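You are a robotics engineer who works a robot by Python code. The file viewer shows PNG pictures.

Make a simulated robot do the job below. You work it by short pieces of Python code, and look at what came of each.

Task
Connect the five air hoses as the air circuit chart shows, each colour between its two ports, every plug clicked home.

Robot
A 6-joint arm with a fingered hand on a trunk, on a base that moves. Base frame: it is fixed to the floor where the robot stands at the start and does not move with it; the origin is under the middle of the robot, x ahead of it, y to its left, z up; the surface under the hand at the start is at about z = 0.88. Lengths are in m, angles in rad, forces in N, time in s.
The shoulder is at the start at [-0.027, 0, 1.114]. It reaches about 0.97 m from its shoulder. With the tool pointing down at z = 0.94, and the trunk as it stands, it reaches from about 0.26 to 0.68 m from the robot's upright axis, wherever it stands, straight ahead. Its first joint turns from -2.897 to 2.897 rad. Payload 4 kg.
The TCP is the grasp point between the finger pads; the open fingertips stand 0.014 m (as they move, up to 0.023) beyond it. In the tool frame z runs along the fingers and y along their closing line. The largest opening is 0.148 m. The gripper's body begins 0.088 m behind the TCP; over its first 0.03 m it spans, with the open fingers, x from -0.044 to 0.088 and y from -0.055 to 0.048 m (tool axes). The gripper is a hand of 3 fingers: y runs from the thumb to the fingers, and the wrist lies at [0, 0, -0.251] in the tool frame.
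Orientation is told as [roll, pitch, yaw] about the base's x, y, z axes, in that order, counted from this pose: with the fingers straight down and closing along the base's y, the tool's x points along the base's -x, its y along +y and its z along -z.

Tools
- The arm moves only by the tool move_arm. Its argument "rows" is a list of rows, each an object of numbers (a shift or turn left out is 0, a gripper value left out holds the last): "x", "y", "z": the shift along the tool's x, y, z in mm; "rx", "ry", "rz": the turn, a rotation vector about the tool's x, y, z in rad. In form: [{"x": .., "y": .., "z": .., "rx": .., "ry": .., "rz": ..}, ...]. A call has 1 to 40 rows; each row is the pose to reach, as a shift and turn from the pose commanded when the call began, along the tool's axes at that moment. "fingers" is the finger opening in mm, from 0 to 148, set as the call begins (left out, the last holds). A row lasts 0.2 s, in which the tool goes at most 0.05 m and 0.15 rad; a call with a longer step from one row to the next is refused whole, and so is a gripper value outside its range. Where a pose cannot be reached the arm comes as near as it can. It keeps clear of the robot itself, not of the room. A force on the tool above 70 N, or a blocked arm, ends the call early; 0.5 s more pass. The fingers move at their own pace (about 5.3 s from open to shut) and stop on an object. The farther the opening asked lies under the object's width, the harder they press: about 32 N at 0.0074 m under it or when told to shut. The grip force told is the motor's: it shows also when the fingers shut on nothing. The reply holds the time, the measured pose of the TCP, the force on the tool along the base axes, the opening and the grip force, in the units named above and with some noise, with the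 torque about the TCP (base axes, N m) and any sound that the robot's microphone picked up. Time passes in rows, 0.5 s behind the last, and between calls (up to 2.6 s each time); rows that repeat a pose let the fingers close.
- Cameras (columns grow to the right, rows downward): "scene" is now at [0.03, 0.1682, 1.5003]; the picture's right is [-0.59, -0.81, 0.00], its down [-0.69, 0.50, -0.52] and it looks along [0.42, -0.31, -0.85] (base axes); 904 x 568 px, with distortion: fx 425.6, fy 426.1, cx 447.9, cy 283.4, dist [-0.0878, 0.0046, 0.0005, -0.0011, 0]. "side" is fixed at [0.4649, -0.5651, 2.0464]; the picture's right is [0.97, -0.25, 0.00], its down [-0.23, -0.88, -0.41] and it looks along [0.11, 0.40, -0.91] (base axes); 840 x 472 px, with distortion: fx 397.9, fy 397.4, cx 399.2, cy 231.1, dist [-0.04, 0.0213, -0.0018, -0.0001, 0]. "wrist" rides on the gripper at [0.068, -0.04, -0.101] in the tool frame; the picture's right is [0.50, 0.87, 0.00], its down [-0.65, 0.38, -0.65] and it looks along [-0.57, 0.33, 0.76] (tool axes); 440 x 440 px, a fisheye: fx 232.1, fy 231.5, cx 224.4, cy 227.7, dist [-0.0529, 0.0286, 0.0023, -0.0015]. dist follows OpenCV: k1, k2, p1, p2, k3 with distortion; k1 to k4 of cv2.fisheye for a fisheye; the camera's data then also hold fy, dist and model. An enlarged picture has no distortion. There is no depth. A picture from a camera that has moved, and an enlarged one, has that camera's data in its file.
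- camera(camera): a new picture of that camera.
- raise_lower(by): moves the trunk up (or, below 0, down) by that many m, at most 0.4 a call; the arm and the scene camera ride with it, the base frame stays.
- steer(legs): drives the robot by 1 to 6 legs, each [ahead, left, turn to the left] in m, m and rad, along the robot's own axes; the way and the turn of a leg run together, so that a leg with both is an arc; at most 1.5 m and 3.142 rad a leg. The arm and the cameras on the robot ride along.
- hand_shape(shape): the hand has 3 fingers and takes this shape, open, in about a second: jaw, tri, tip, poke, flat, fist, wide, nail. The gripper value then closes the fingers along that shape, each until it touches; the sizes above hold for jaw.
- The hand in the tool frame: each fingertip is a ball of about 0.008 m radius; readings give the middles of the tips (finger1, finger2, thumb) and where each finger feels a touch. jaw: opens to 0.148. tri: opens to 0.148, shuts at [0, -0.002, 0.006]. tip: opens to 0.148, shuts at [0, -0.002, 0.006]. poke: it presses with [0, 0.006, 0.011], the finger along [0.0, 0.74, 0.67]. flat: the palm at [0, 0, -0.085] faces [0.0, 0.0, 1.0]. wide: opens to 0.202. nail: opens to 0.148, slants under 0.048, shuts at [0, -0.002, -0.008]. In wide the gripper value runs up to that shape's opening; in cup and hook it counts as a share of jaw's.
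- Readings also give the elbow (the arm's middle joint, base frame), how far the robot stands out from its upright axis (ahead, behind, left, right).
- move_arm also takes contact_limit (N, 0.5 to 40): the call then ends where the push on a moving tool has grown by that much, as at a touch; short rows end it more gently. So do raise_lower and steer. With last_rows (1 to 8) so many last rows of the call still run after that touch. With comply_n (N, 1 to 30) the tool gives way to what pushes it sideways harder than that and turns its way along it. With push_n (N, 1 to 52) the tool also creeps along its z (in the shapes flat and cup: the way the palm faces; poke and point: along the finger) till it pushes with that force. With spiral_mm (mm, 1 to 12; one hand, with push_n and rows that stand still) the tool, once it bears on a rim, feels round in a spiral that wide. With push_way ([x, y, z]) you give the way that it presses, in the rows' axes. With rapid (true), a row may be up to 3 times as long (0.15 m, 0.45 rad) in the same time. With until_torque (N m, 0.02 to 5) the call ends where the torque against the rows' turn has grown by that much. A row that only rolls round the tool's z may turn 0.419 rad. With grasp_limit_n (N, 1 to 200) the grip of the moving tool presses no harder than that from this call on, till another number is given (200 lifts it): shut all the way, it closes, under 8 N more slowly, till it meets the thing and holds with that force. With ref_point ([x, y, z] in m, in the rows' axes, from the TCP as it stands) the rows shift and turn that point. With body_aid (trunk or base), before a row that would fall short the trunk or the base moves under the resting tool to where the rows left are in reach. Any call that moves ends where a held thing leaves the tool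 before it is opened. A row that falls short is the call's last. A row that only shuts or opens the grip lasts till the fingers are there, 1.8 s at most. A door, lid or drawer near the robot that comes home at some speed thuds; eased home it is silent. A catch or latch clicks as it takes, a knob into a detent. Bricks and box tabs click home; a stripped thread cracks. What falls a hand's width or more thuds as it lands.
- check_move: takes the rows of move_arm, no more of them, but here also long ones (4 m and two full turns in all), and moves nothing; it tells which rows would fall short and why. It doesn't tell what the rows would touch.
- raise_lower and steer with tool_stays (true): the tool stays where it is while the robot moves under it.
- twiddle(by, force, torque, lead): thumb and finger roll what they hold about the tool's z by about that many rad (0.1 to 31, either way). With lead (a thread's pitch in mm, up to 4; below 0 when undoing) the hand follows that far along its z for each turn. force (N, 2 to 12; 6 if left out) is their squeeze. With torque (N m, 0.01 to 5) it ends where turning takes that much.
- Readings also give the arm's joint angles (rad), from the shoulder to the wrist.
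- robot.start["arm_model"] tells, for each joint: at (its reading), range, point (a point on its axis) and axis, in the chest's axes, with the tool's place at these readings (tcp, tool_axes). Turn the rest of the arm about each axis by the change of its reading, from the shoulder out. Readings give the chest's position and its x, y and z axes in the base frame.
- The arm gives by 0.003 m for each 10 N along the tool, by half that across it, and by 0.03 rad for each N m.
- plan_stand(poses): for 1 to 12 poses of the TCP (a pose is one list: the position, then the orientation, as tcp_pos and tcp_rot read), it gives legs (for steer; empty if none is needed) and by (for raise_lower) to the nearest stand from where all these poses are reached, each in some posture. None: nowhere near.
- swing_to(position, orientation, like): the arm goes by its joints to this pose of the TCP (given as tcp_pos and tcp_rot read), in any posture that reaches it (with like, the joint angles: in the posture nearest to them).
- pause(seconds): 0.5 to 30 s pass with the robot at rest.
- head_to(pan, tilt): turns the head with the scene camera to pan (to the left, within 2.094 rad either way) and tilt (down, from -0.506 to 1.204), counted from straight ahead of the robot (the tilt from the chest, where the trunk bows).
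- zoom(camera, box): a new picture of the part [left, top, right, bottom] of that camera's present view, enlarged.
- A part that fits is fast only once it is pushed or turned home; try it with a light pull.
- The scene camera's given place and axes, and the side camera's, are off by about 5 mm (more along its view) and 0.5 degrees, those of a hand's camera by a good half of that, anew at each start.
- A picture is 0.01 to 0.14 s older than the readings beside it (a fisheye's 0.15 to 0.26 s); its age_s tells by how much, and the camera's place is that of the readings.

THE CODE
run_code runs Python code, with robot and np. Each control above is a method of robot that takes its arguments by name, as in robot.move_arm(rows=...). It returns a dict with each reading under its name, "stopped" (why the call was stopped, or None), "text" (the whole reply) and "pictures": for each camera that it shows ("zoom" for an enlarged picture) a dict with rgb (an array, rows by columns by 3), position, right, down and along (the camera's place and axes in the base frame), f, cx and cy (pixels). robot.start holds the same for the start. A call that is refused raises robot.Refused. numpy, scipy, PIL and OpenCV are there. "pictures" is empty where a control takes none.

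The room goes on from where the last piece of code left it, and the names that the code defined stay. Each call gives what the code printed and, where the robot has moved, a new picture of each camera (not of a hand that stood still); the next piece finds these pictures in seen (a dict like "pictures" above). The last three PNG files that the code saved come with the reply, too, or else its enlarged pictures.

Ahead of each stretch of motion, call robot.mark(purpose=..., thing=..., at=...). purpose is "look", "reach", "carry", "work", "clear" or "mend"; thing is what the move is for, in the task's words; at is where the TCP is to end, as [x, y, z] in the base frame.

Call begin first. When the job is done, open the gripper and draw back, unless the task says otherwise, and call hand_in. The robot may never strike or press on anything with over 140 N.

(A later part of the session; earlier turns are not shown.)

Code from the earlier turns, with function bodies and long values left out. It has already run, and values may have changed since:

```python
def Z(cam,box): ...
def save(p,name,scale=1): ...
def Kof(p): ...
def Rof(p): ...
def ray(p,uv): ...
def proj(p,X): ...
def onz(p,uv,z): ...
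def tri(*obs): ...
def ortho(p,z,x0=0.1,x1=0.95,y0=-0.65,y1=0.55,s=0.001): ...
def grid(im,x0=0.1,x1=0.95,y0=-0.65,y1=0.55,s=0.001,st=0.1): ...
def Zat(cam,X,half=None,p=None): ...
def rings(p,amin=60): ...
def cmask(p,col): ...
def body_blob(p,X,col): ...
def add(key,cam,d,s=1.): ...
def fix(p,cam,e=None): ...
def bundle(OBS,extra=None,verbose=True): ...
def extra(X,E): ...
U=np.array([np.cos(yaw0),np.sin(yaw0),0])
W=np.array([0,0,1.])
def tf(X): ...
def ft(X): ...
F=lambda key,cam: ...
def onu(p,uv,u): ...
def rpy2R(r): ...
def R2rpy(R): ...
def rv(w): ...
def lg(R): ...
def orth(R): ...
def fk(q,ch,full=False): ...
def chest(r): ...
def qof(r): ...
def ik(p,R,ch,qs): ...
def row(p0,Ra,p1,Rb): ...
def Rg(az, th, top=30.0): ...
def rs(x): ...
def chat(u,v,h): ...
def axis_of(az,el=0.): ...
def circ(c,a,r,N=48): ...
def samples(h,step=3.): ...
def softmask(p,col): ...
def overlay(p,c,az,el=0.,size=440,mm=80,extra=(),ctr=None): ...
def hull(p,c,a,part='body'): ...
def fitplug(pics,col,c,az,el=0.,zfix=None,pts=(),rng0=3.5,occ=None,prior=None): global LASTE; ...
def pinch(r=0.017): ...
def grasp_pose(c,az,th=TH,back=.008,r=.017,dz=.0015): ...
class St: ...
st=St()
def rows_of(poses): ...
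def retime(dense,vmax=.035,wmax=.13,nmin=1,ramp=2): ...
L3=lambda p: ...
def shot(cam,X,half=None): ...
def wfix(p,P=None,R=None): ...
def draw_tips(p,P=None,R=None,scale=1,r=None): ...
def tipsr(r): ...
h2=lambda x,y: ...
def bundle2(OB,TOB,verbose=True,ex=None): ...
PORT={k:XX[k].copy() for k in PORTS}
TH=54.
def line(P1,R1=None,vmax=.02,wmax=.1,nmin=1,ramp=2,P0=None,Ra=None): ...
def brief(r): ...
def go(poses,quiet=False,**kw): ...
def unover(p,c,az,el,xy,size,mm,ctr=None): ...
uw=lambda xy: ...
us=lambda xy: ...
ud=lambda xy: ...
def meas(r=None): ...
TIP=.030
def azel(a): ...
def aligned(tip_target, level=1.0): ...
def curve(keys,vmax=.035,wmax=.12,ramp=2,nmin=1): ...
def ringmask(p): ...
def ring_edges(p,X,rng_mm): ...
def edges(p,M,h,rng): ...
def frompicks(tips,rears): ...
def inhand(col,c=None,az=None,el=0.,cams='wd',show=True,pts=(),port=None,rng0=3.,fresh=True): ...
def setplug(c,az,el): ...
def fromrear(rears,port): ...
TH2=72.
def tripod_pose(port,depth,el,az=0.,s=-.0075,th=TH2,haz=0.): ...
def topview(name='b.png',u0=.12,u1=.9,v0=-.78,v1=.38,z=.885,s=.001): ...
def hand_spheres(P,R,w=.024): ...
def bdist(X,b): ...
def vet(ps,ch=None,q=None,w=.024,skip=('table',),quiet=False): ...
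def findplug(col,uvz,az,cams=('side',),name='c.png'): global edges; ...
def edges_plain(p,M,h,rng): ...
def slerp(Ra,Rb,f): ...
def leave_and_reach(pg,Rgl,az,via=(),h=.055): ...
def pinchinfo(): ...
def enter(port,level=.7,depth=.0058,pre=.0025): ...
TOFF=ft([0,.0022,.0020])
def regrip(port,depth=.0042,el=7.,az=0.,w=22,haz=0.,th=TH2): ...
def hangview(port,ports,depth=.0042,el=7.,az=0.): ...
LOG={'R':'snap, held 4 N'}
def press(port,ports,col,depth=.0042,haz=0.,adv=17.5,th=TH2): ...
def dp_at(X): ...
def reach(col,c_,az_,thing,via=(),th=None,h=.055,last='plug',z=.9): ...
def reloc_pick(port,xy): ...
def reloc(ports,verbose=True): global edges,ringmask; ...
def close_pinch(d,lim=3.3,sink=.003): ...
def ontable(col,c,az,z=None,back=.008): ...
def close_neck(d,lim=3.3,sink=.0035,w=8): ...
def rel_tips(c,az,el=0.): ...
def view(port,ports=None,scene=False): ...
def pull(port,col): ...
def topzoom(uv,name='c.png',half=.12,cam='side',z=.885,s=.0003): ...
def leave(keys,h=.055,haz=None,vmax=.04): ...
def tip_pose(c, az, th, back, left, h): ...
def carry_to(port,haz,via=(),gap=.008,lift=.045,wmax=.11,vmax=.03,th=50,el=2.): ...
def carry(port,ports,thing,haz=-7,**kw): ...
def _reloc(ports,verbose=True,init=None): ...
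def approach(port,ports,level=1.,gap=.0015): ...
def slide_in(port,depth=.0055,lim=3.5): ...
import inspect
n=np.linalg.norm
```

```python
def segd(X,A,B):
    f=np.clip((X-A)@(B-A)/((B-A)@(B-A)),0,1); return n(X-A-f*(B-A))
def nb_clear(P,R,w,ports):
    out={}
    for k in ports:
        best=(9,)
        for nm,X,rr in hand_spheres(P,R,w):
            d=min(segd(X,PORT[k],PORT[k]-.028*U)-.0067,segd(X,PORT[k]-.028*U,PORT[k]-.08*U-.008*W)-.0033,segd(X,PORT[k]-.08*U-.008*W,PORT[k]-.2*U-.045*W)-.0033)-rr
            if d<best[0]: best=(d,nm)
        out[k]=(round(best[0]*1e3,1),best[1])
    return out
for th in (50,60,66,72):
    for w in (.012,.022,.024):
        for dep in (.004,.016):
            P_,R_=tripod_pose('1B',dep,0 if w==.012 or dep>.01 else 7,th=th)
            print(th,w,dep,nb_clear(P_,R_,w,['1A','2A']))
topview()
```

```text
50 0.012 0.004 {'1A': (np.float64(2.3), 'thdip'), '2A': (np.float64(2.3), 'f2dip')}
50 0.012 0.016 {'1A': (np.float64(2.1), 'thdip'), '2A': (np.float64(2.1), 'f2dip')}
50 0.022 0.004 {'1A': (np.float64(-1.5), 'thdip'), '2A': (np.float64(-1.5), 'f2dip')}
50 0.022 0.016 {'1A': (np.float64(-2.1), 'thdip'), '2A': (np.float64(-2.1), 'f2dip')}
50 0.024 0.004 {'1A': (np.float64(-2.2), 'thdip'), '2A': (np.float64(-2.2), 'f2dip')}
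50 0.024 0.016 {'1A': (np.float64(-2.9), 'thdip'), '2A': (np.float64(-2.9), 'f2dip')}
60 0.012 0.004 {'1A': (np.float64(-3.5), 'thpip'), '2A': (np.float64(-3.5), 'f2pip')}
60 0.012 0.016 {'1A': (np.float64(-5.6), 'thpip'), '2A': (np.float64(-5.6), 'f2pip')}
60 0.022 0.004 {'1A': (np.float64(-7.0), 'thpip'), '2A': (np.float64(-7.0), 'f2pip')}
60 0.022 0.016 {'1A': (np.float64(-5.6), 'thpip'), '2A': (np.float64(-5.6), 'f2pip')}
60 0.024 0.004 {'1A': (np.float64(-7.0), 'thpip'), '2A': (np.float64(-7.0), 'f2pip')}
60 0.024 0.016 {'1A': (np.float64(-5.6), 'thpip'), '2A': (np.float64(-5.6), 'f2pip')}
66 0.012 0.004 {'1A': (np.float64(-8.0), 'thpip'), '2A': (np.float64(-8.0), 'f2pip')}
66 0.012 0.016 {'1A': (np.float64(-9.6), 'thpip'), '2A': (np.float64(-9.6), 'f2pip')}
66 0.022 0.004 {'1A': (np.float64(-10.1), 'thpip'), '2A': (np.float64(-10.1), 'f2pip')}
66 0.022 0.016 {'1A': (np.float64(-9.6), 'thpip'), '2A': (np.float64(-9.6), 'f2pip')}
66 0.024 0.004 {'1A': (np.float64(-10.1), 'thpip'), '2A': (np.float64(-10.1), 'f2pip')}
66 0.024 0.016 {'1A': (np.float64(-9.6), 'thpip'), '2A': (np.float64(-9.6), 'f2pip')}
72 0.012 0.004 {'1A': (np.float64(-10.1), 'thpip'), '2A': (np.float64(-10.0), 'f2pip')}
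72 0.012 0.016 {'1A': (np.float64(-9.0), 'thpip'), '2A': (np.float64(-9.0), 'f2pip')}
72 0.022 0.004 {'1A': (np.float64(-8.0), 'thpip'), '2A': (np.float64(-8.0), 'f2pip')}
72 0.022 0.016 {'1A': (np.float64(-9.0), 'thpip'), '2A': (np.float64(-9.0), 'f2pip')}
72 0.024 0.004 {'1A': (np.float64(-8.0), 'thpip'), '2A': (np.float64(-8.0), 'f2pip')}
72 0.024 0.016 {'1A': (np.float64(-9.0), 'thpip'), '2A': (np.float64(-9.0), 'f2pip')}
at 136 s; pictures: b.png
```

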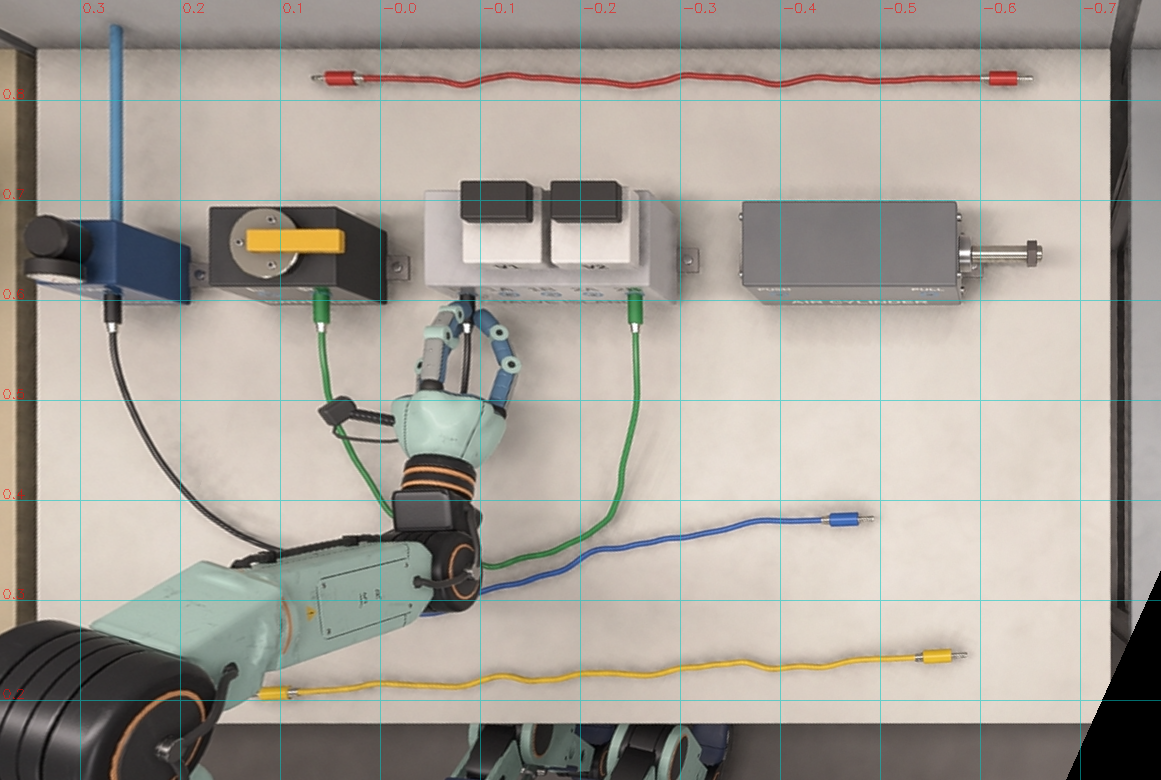

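```python
cbL,abL=findplug('b',(0.24,0.17),100,cams=('scene',),name='b.png')
cyL,ayL=findplug('y',(0.208,0.101),93,cams=('scene',),name='c.png')
def dense_spheres(P,R,w):
    S=hand_spheres(P,R,w); out=list(S)
    for f in range(3):
        for j in range(3):
            a,b=S[4*f+j],S[4*f+j+1]
            for t in (.25,.5,.75): out.append((a[0]+'+',a[1]*(1-t)+b[1]*t,.0085))
    return out
def plug_clear(P,R,w,c,az):
    a=axis_of(az); best=(9,)
    for nm,X,rr in dense_spheres(P,R,w):
        d=min(segd(X,c+.012*a,c-.012*a)-.0067,segd(X,c+.028*a,c-.15*a)-.0035)-rr
        if d<best[0]: best=(d,nm)
    return round(best[0]*1e3,1),best[1]
for th in (46,50,54):
  for da in (-10,-5,0,5,10):
    pg,Rl=grasp_pose(cbL,abL+da,th,back=.008); 
    q,e=ik(pg,Rl,chest(st.last),qof(st.last))
    print(th,da,round(pg[2],4),plug_clear(pg,Rl,.024,cyL,ayL),q.round(2),round(e,4))
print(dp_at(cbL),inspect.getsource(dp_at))
```

```text
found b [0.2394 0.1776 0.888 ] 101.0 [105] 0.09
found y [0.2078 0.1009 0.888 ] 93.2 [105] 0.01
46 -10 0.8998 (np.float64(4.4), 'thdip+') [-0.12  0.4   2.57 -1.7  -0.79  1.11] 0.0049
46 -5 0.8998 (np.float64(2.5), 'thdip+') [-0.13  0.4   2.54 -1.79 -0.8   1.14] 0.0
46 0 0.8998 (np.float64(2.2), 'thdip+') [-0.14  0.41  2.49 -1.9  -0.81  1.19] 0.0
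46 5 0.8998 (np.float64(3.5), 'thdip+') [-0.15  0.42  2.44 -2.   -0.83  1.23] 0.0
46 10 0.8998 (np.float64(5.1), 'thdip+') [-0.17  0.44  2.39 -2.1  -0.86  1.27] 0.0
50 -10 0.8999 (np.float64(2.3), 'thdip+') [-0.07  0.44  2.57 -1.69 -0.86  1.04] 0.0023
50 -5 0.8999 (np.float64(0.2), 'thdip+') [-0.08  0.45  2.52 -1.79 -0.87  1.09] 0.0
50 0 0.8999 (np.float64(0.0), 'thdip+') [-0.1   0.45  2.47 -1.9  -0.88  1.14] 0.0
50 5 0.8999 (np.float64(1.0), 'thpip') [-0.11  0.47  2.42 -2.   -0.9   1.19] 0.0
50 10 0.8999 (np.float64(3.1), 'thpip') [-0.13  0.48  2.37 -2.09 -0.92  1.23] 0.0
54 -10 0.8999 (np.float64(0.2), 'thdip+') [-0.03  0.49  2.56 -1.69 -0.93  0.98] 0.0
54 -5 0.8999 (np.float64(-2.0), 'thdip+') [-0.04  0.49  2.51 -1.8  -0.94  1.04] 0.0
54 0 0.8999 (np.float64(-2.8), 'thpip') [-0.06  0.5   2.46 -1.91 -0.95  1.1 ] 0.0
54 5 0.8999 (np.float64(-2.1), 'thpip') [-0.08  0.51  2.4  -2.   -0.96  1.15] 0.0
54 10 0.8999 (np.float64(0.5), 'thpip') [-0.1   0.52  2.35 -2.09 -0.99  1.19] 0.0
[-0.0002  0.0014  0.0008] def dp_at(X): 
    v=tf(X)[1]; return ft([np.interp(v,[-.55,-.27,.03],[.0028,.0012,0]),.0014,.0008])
at 136 s; pictures: b.png, c.png
```

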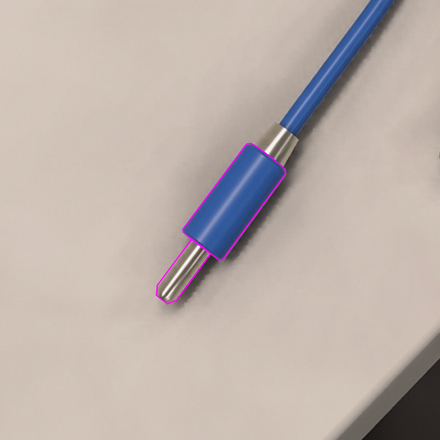

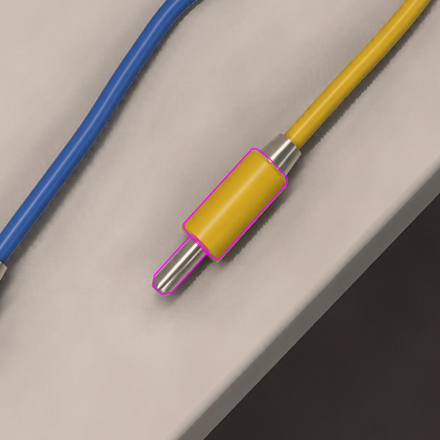

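```python
def reach(col,c_,az_,thing,via=(),th=None,h=.055,last='plug',z=.9,da=0.,dry=False):
    th=th or TH
    pg,Rgl=grasp_pose(c_-dp_at(c_)-.008*axis_of(az_),az_+da,th,back=0); pg[2]=z
    rel,ps=leave_and_reach(pg,Rgl,az_+da,via=via,h=h); e=vet(ps)
    if not dry and e[0]<1e-3 and e[1]<.4:
        robot.mark(purpose='clear',thing=last,at=L3(ps[2][0]))
        r=go(rel,fingers=24,grasp_limit_n=5,quiet=True)
        robot.mark(purpose='reach',thing=thing,at=L3(pg))
        r=go(ps); st.dP=dp_at(c_); return True
ok=reach('b',cbL,abL,'blue hose plug (left end)',via=[(ft([.41,.04,1.01]),Rg(48,54))],th=50,last='black hose plug in P',da=2)
print(ok)
```

```text
rows 21 ik err 0.0000 max dq 0.21 qmin [-0.1   0.16  2.24 -2.08 -1.09  1.12] qmax [ 0.25  0.6   2.48 -0.34 -0.81  1.55] {'valve': (9, 'f1tip', 0), 'table': (14, 'f2pip', 20)}
t 141.2 tcp [0.242  0.1696 0.9014] err [1.2 0.3 1.4] rot [-0.002  0.003  0.   ] F [ 0.9 -0.5  0.6] w 0.0241 g 0.1 q [-0.1   0.46  2.45 -1.95 -0.89  1.17]
    tips [[16.6, 10.0, 6.0], [-16.9, 10.9, 7.0], [0.0, -19.2, 4.1]] touch [None, None, [-0.004, -0.02, 0.0155]]
True
at 141 s; pictures: scene, wrist, side
```

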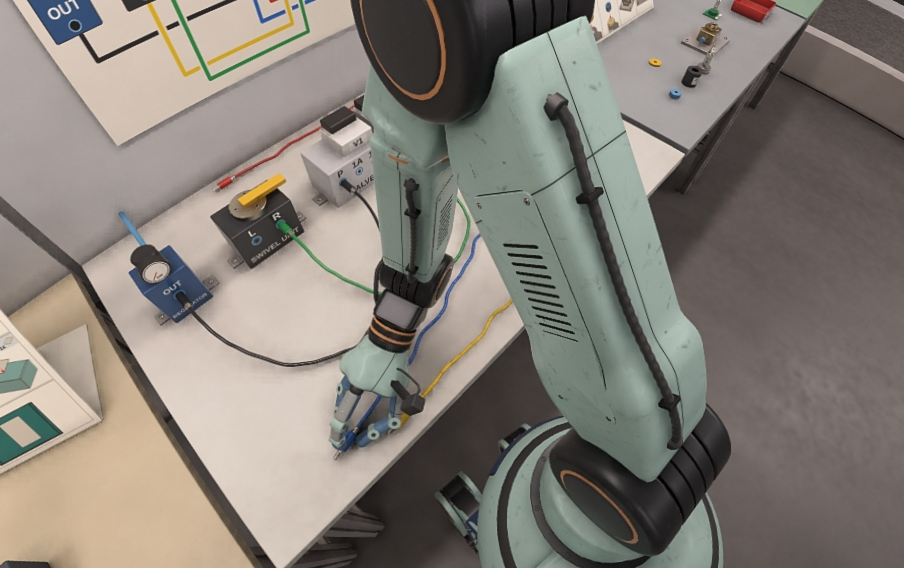

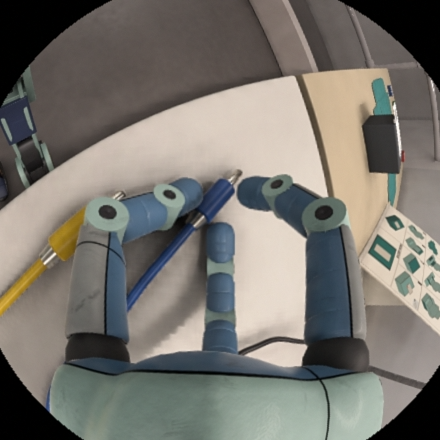

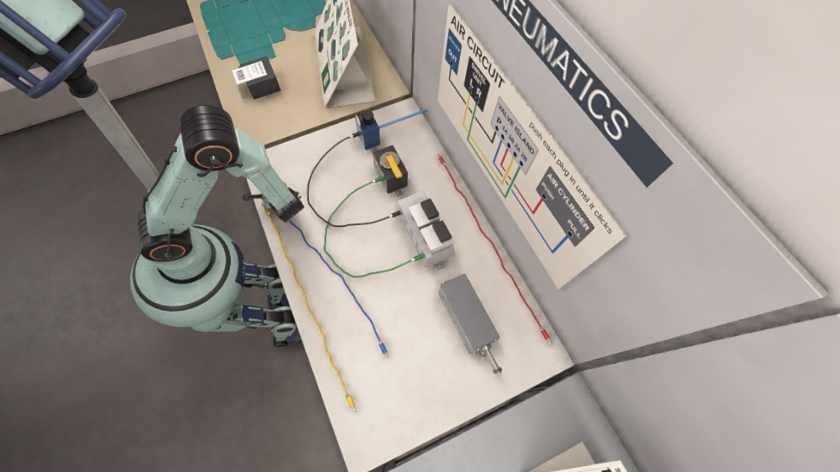

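```python
_ontable=ontable
def ontable(col,c,az,**kw):
    global edges
    keep=edges
    if col=='b': edges=edges_plain
    try: return _ontable(col,c,az,**kw)
    finally: edges=keep
c,az,d=ontable('b',cbL-st.dP,abL)
```

```text
on table [0.2383 0.1779 0.8872] 101.0 [67] 0.14 hand should go: along 1.8 left 0.7
at 141 s; pictures: c.png
```

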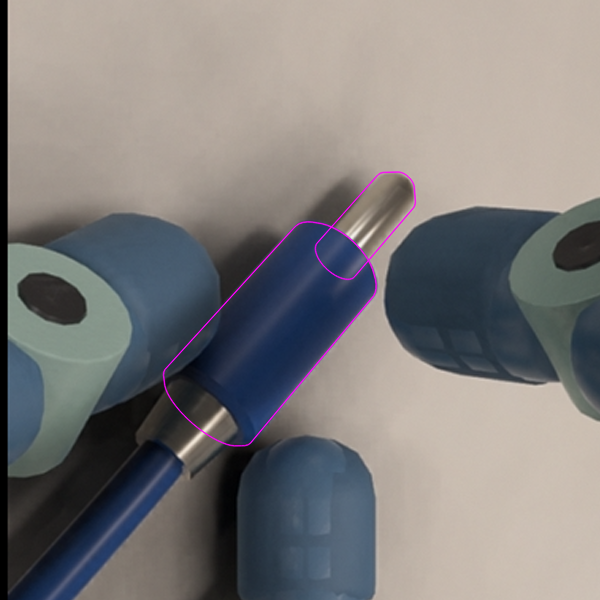

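```python
if close_pinch(d):
    carry('1A',['1A','1B'],'blue hose plug to port 1A',haz=-3,lift=.045,via=[(ft([.35,.11,.985]),Rg(58,50)),(ft([.42,-.07,.985]),Rg(10,50)),(ft([.475,-.175,.968]),Rg(-3,50))])
```

```text
t 142.7 tcp [0.241  0.1718 0.8981] err [1.4 0.9 1.1] rot [-0.001  0.005  0.   ] F [ 0.5 -0.5  3.8] w 0.0127 g 2.1 q [-0.1   0.47  2.45 -1.94 -0.89  1.16]
    tips [[8.0, 5.4, 3.6], [-12.4, 9.4, 6.5], [0.0, -12.8, 5.0]] touch [None, [-0.01, 0.0028, 0.0068], [-0.0043, -0.0107, 0.0095]]
pinch dist 25.5 ok True
rows 27 ik err 0.0095 max dq 0.13 qmin [-0.1   0.12  2.15 -1.95 -0.91  1.17] qmax [ 0.36  0.44  2.57 -0.55 -0.5   1.46] {'valve': (24, 'f1tip', 25), 'table': (19, 'f2pip', 0)}
at 143 s; pictures: scene, wrist, side
```

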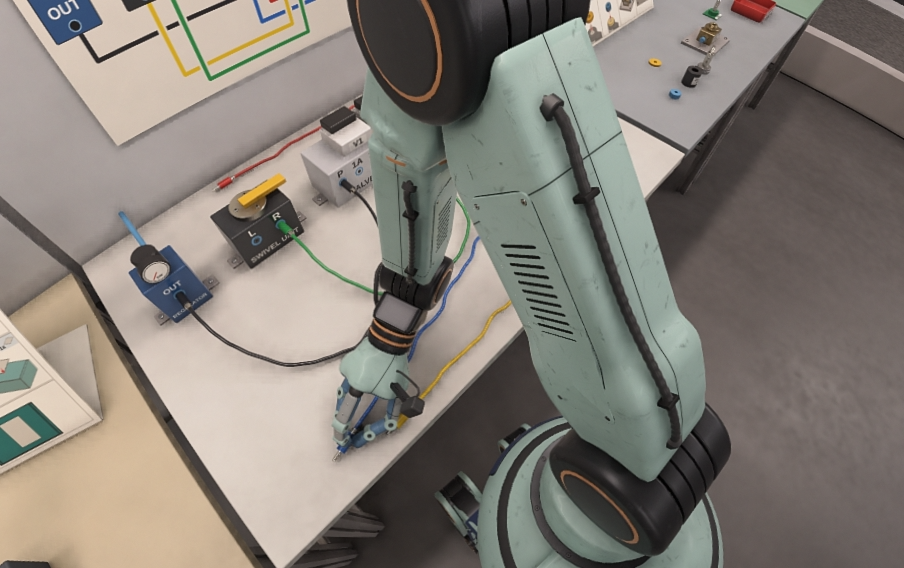

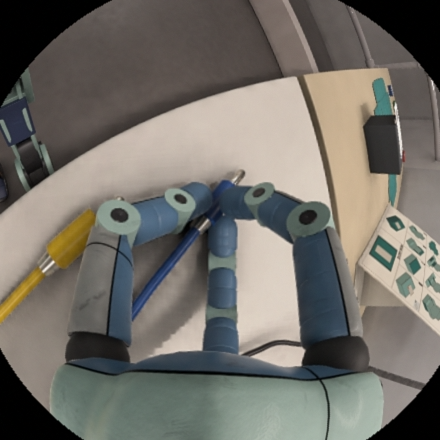

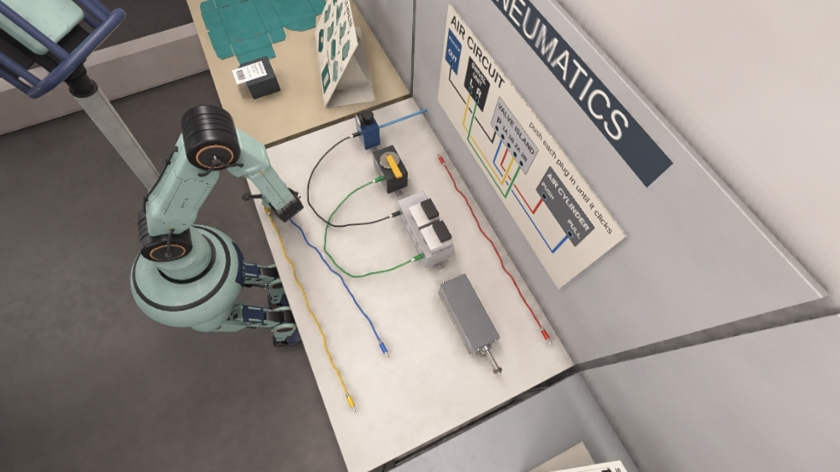

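```python
carry('1A',['1A','1B'],'blue hose plug to port 1A',haz=-3,lift=.045,via=[(ft([.36,.11,.985]),Rg(60,50)),(ft([.445,-.06,.99]),Rg(15,50)),(ft([.487,-.172,.968]),Rg(-2,50))])
```

```text
rows 26 ik err 0.0002 max dq 0.14 qmin [-0.1   0.14  2.15 -1.95 -0.91  1.17] qmax [ 0.34  0.44  2.57 -0.55 -0.5   1.48] {'valve': (24, 'f1tip', 24), 'table': (18, 'f2pip', 0)}
t 148.1 tcp [ 0.5508 -0.1495  0.9465] err [1.  1.8 1.9] rot [0.001 0.004 0.005] F [ 0.1 -0.3  0.8] w 0.0127 g 2.9 q [ 0.19  0.44  2.14 -0.57 -0.49  1.38]
    tips [[7.3, 3.5, 4.2], [-13.3, 7.0, 5.8], [0.5, -14.1, 6.2]] touch [None, [-0.01, 0.002, 0.0074], [-0.0033, -0.0099, 0.0069]]
reloc [0.3  2.13 0.13] r 9.31 [116, 2] good 112
model px: w tip [485. 242.] rear [192. 627.]  d tip [1324.  301.] rear [924. 472.]
predicted tip - port [-8.4  0.7 -0.7] azel -0.0 2.0
at 148 s; pictures: scene, wrist, side, a.png
```

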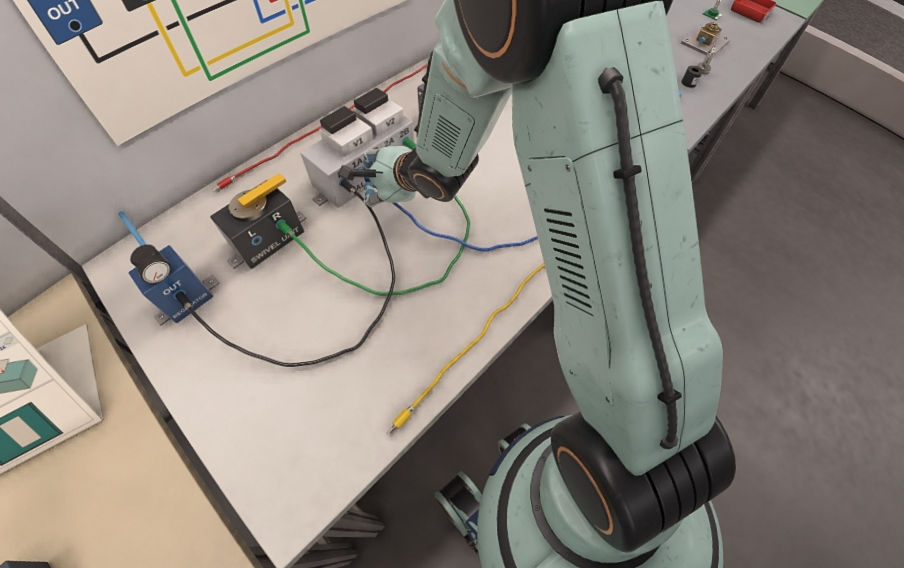

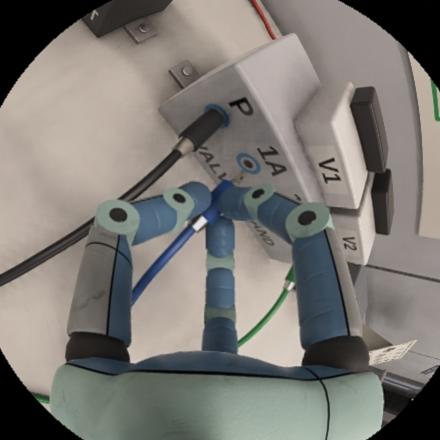

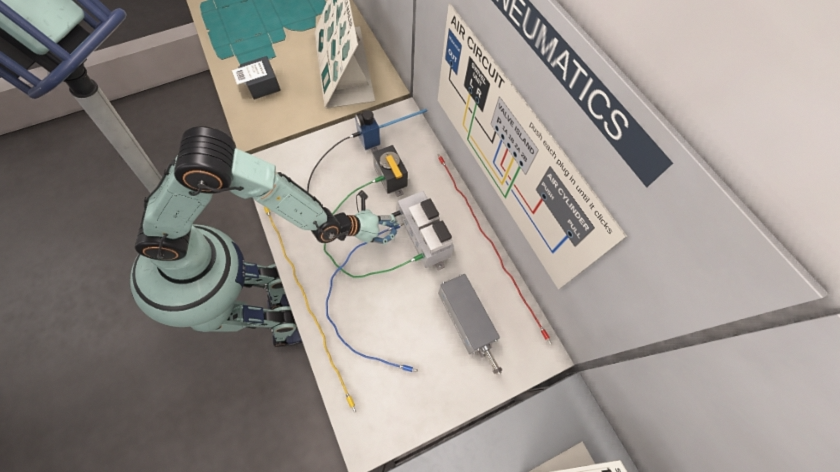

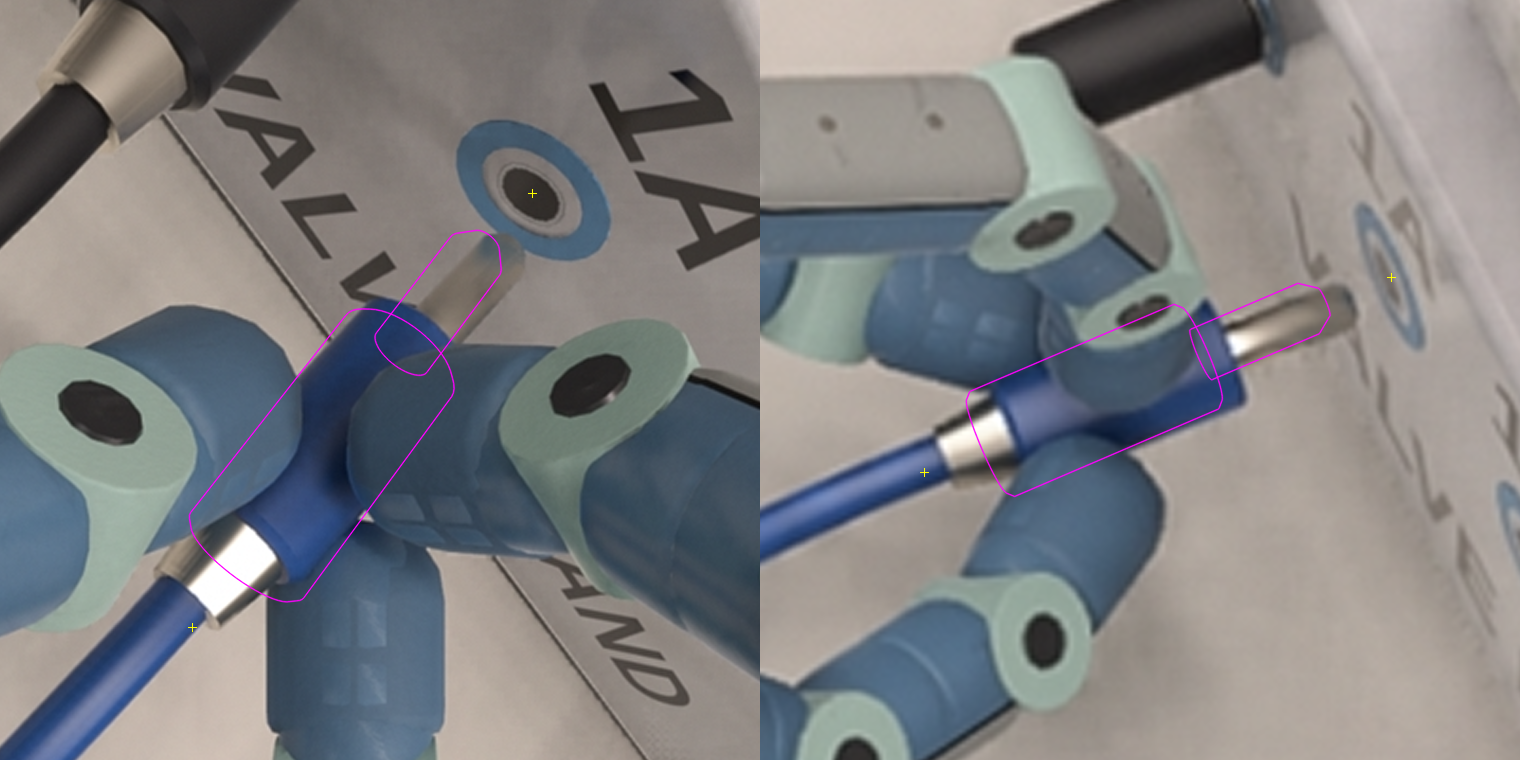

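```python
reloc_pick('1A',(531,195))
g=frompicks(dict(w=(508,246),d=(1352,302)),dict(w=(190,594),d=(946,457))); setplug(*g)
print((tf(g[0]+TIP*axis_of(*g[1:])-PORT['1A'])*1e3).round(1))
P1,R1=aligned(PORT['1A']-.0015*U); print(azel(R1[:,2]),nb_clear(P1+.006*U,R1,.013,['P']))
approach('1A',['1A'],level=.7)
```

```text
dP [0.51 2.26 0.23]
picks: len 51.5 [0.39 0.39] [0.24 0.24] azel [-3.8  4.6] tip [ 0.5899 -0.1529  0.9353]
[-5.9 -1.3  0.1]
(np.float64(0.8987569445615641), np.float64(-44.64046450943561)) {'P': (np.float64(5.4), 'thdip')}
t 149.2 tcp [ 0.5561 -0.1517  0.949 ] err [1.4 0.9 2.2] rot [-0.001 -0.001  0.   ] F [0.1 0.3 0. ] w 0.0127 g 2.5 q [ 0.21  0.44  2.08 -0.83 -0.43  1.57]
    tips [[7.8, 3.2, 4.5], [-13.3, 7.0, 5.8], [0.5, -14.9, 6.6]] touch [None, [-0.0101, 0.0019, 0.0065], [-0.0044, -0.0103, 0.0069]]
reloc [1.81 1.57 1.54] r 9.37 [93] good 93
model px: w tip [496. 253.] rear [171. 609.]  d tip [1324.  302.] rear [924. 471.]
predicted tip - port [-0.2 -0.7  1.3] azel 0.0 1.4
at 149 s; pictures: scene, wrist, side, a.png
```

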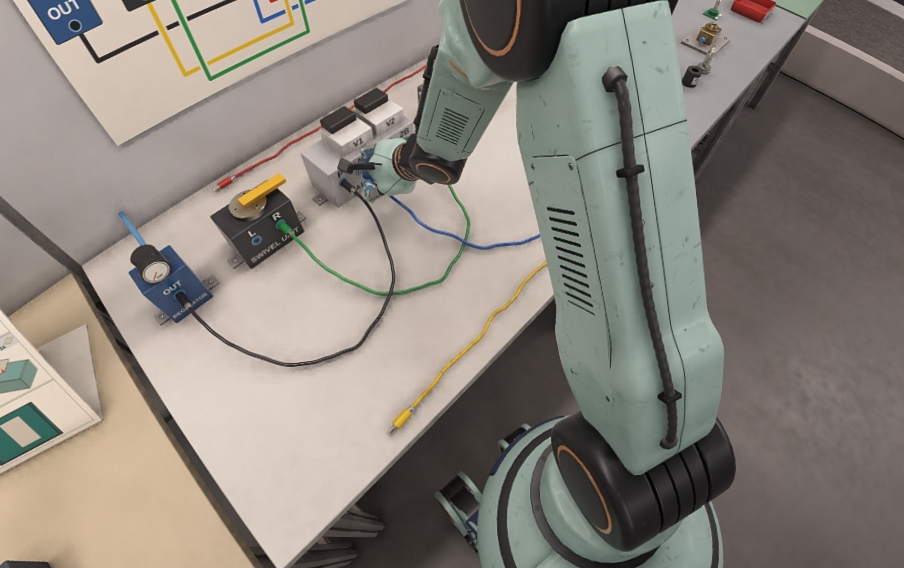

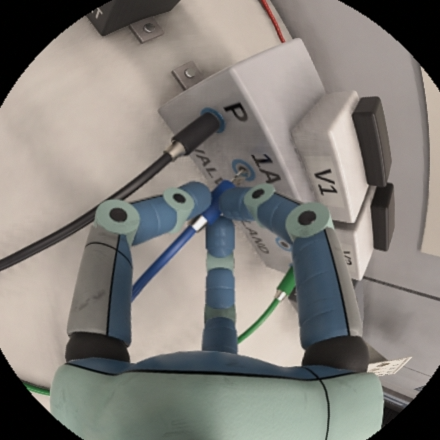

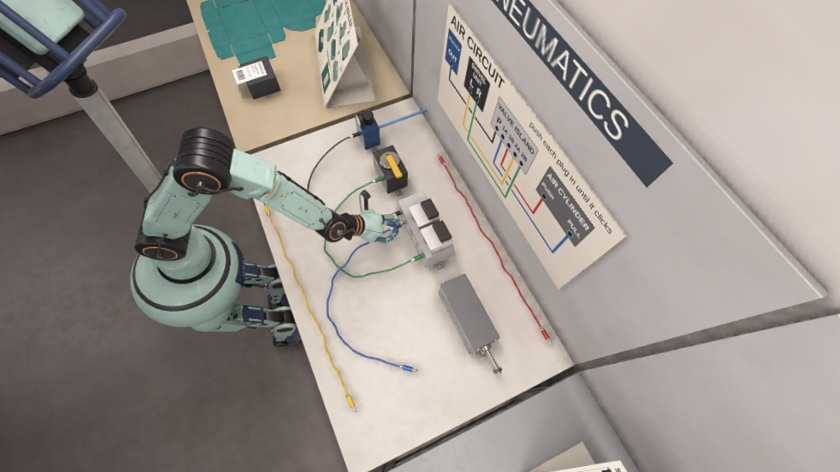

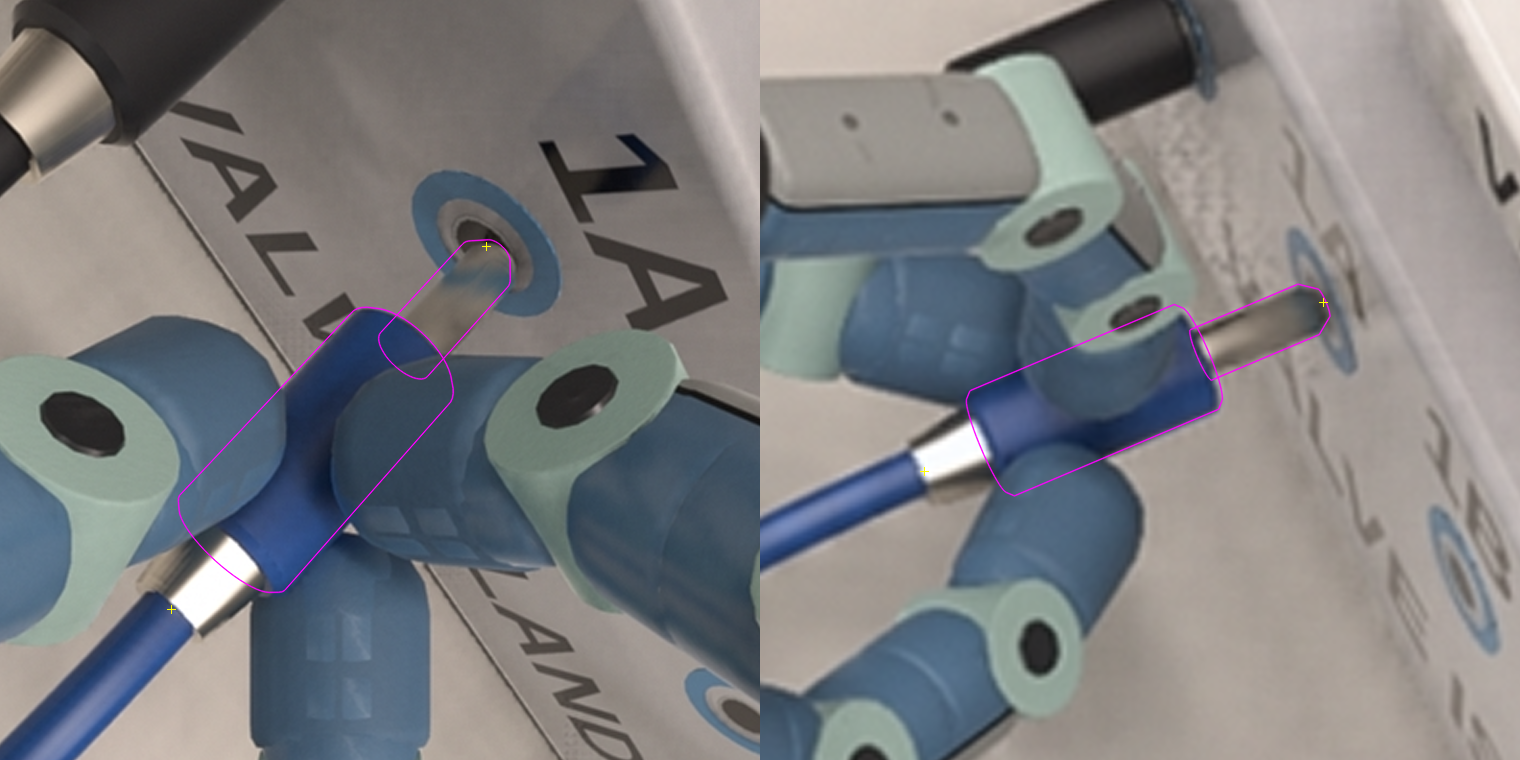

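```python
r=slide_in('1A',depth=.0058); view('1A',['1A'])
```

```text
t 150.5 tcp [ 0.5603 -0.1506  0.9465] err [-0.4  1.4  1. ] rot [ 0.001 -0.002  0.   ] F [-2.  -0.6 -0.4] w 0.0128 g 2.8 q [ 0.21  0.45  2.06 -0.83 -0.42  1.58]
    tips [[7.8, 5.3, 3.8], [-13.3, 7.0, 5.8], [0.5, -14.9, 6.6]] touch [None, [-0.0106, 0.0018, 0.007], [-0.0037, -0.0104, 0.0071]]
reloc [0.55 1.99 1.  ] r 9.33 [72] good 72
model px: w tip [496. 253.] rear [171. 609.]  d tip [1324.  302.] rear [924. 471.]
predicted tip - port [ 4.5  0.4 -0.5] azel 0.0 1.4
at 151 s; pictures: scene, wrist, side, a.png
```

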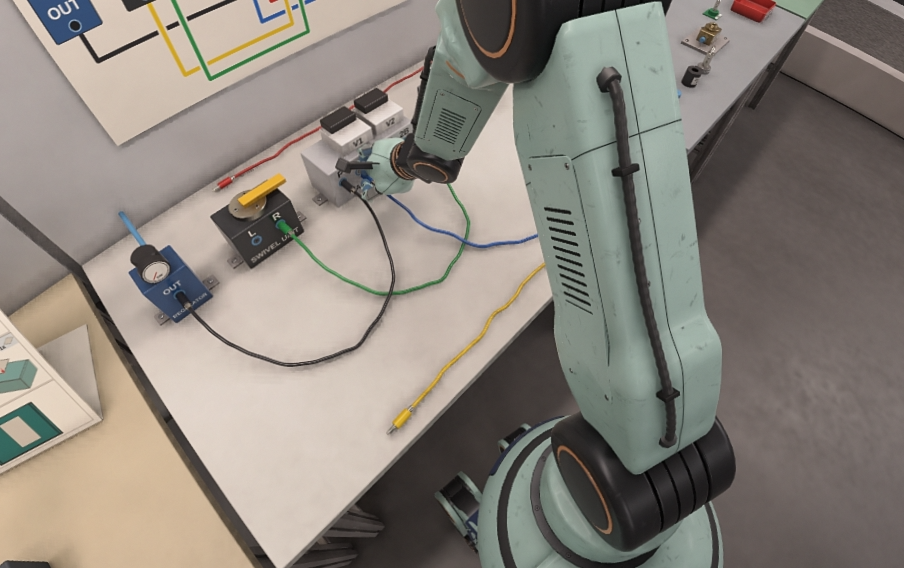

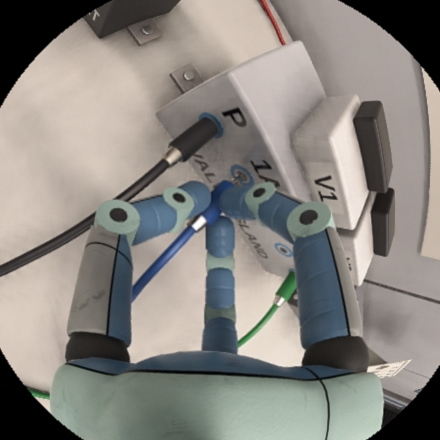

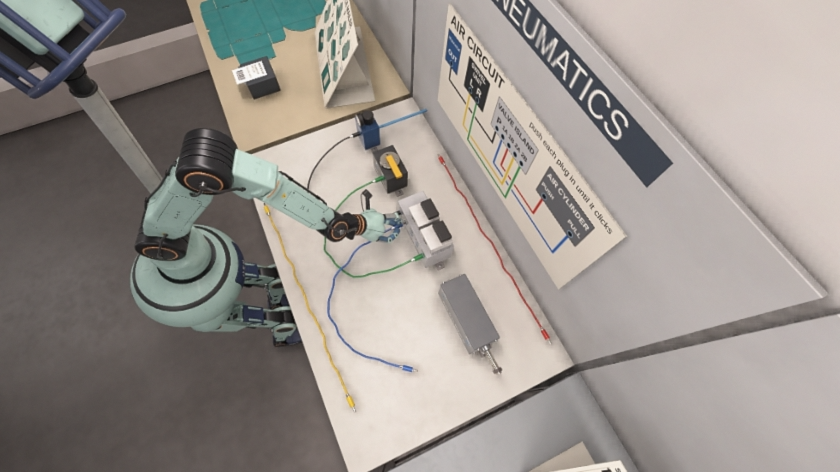

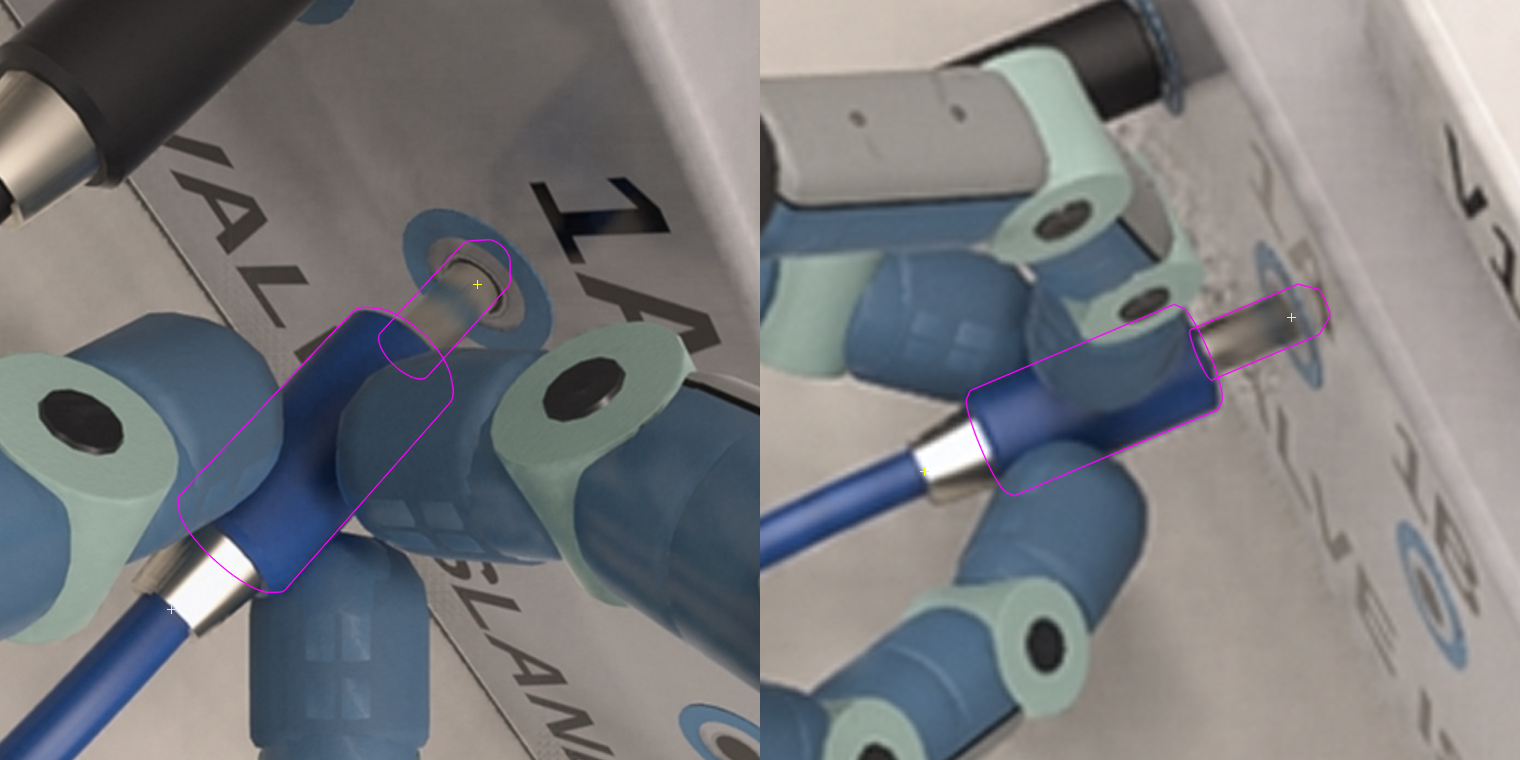

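```python
g=fromrear(dict(w=(172,611),d=(923,471)),'1A'); print(tf(TOFF))
st.top=30.
def tripod_pose(port,depth,el,az=0.,s=-.0075,th=TH2,haz=0.):
    a=axis_of(az,el); ctr=PORT[port]+(depth-TIP+s)*a; R=Rg(haz,th,st.top); return ctr-R@np.array([0,0,.0055]),R
def nb_clear(P,R,w,ports):
    out={}
    for k in ports:
        best=(9,)
        for nm,X,rr in dense_spheres(P,R,w):
            d=min(segd(X,PORT[k],PORT[k]-.025*U)-.0067,segd(X,PORT[k]-.028*U,PORT[k]-.08*U-.006*W)-.0033,segd(X,PORT[k]-.08*U-.006*W,PORT[k]-.2*U-.042*W)-.0033)-rr
            if d<best[0]: best=(d,nm)
        out[k]=(float(round(best[0]*1e3,1)),best[1])
    return out
for top in (30,15,5,0,-5,-10):
  st.top=top
  for th in (66,72):
    print(top,th,[nb_clear(*tripod_pose('1A',dep,el,th=th),w,['P','1B']) for dep,el,w in [(.004,7,.022),(.016,0,.011)]])
# black hose path near P by triangulation of wrist and scene
topzoom((.54,-.13))
```

```text
rear-port [-47.6   0.4  -1.5] [0. 0.] azel [-0.5  1.8] depth 4.4
[0.     0.0022 0.002 ]
30 66 [{'P': (-10.0, 'thpip'), '1B': (-9.9, 'f2pip')}, {'P': (-10.5, 'thdip+'), '1B': (-10.5, 'f2dip+')}]
30 72 [{'P': (-9.6, 'thpip+'), '1B': (-9.6, 'f2pip+')}, {'P': (-9.5, 'thpip+'), '1B': (-9.5, 'f2pip+')}]
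15 66 [{'P': (-9.2, 'thdip+'), '1B': (-6.1, 'f2pip+')}, {'P': (-6.0, 'thdip+'), '1B': (-6.2, 'f2pip+')}]
15 72 [{'P': (-10.1, 'thdip+'), '1B': (-4.6, 'f2pip+')}, {'P': (-9.1, 'thdip+'), '1B': (-4.6, 'f2pip+')}]
5 66 [{'P': (-6.6, 'thdip+'), '1B': (1.5, 'f2pip+')}, {'P': (-2.0, 'thdip+'), '1B': (1.3, 'f2pip+')}]
5 72 [{'P': (-8.7, 'thdip+'), '1B': (2.7, 'f2pip+')}, {'P': (-3.7, 'thdip+'), '1B': (2.5, 'f2pip+')}]
0 66 [{'P': (-5.5, 'thdip'), '1B': (4.9, 'f2pip+')}, {'P': (0.1, 'thdip+'), '1B': (5.0, 'f2pip+')}]
0 72 [{'P': (-6.2, 'thdip'), '1B': (5.0, 'f2base')}, {'P': (-1.7, 'thdip+'), '1B': (5.2, 'f2base')}]
-5 66 [{'P': (-3.7, 'thdip'), '1B': (8.6, 'f2pip+')}, {'P': (0.6, 'thdip'), '1B': (8.5, 'f2pip+')}]
-5 72 [{'P': (-4.6, 'thdip'), '1B': (7.7, 'f2base')}, {'P': (0.5, 'thdip'), '1B': (7.8, 'f2base')}]
-10 66 [{'P': (-1.4, 'thdip'), '1B': (12.4, 'f2pip+')}, {'P': (1.6, 'thdip'), '1B': (12.3, 'f2pip+')}]
-10 72 [{'P': (-2.3, 'thdip'), '1B': (10.7, 'f2base')}, {'P': (1.4, 'thdip'), '1B': (10.8, 'f2base')}]
at 151 s; pictures: c.png
```

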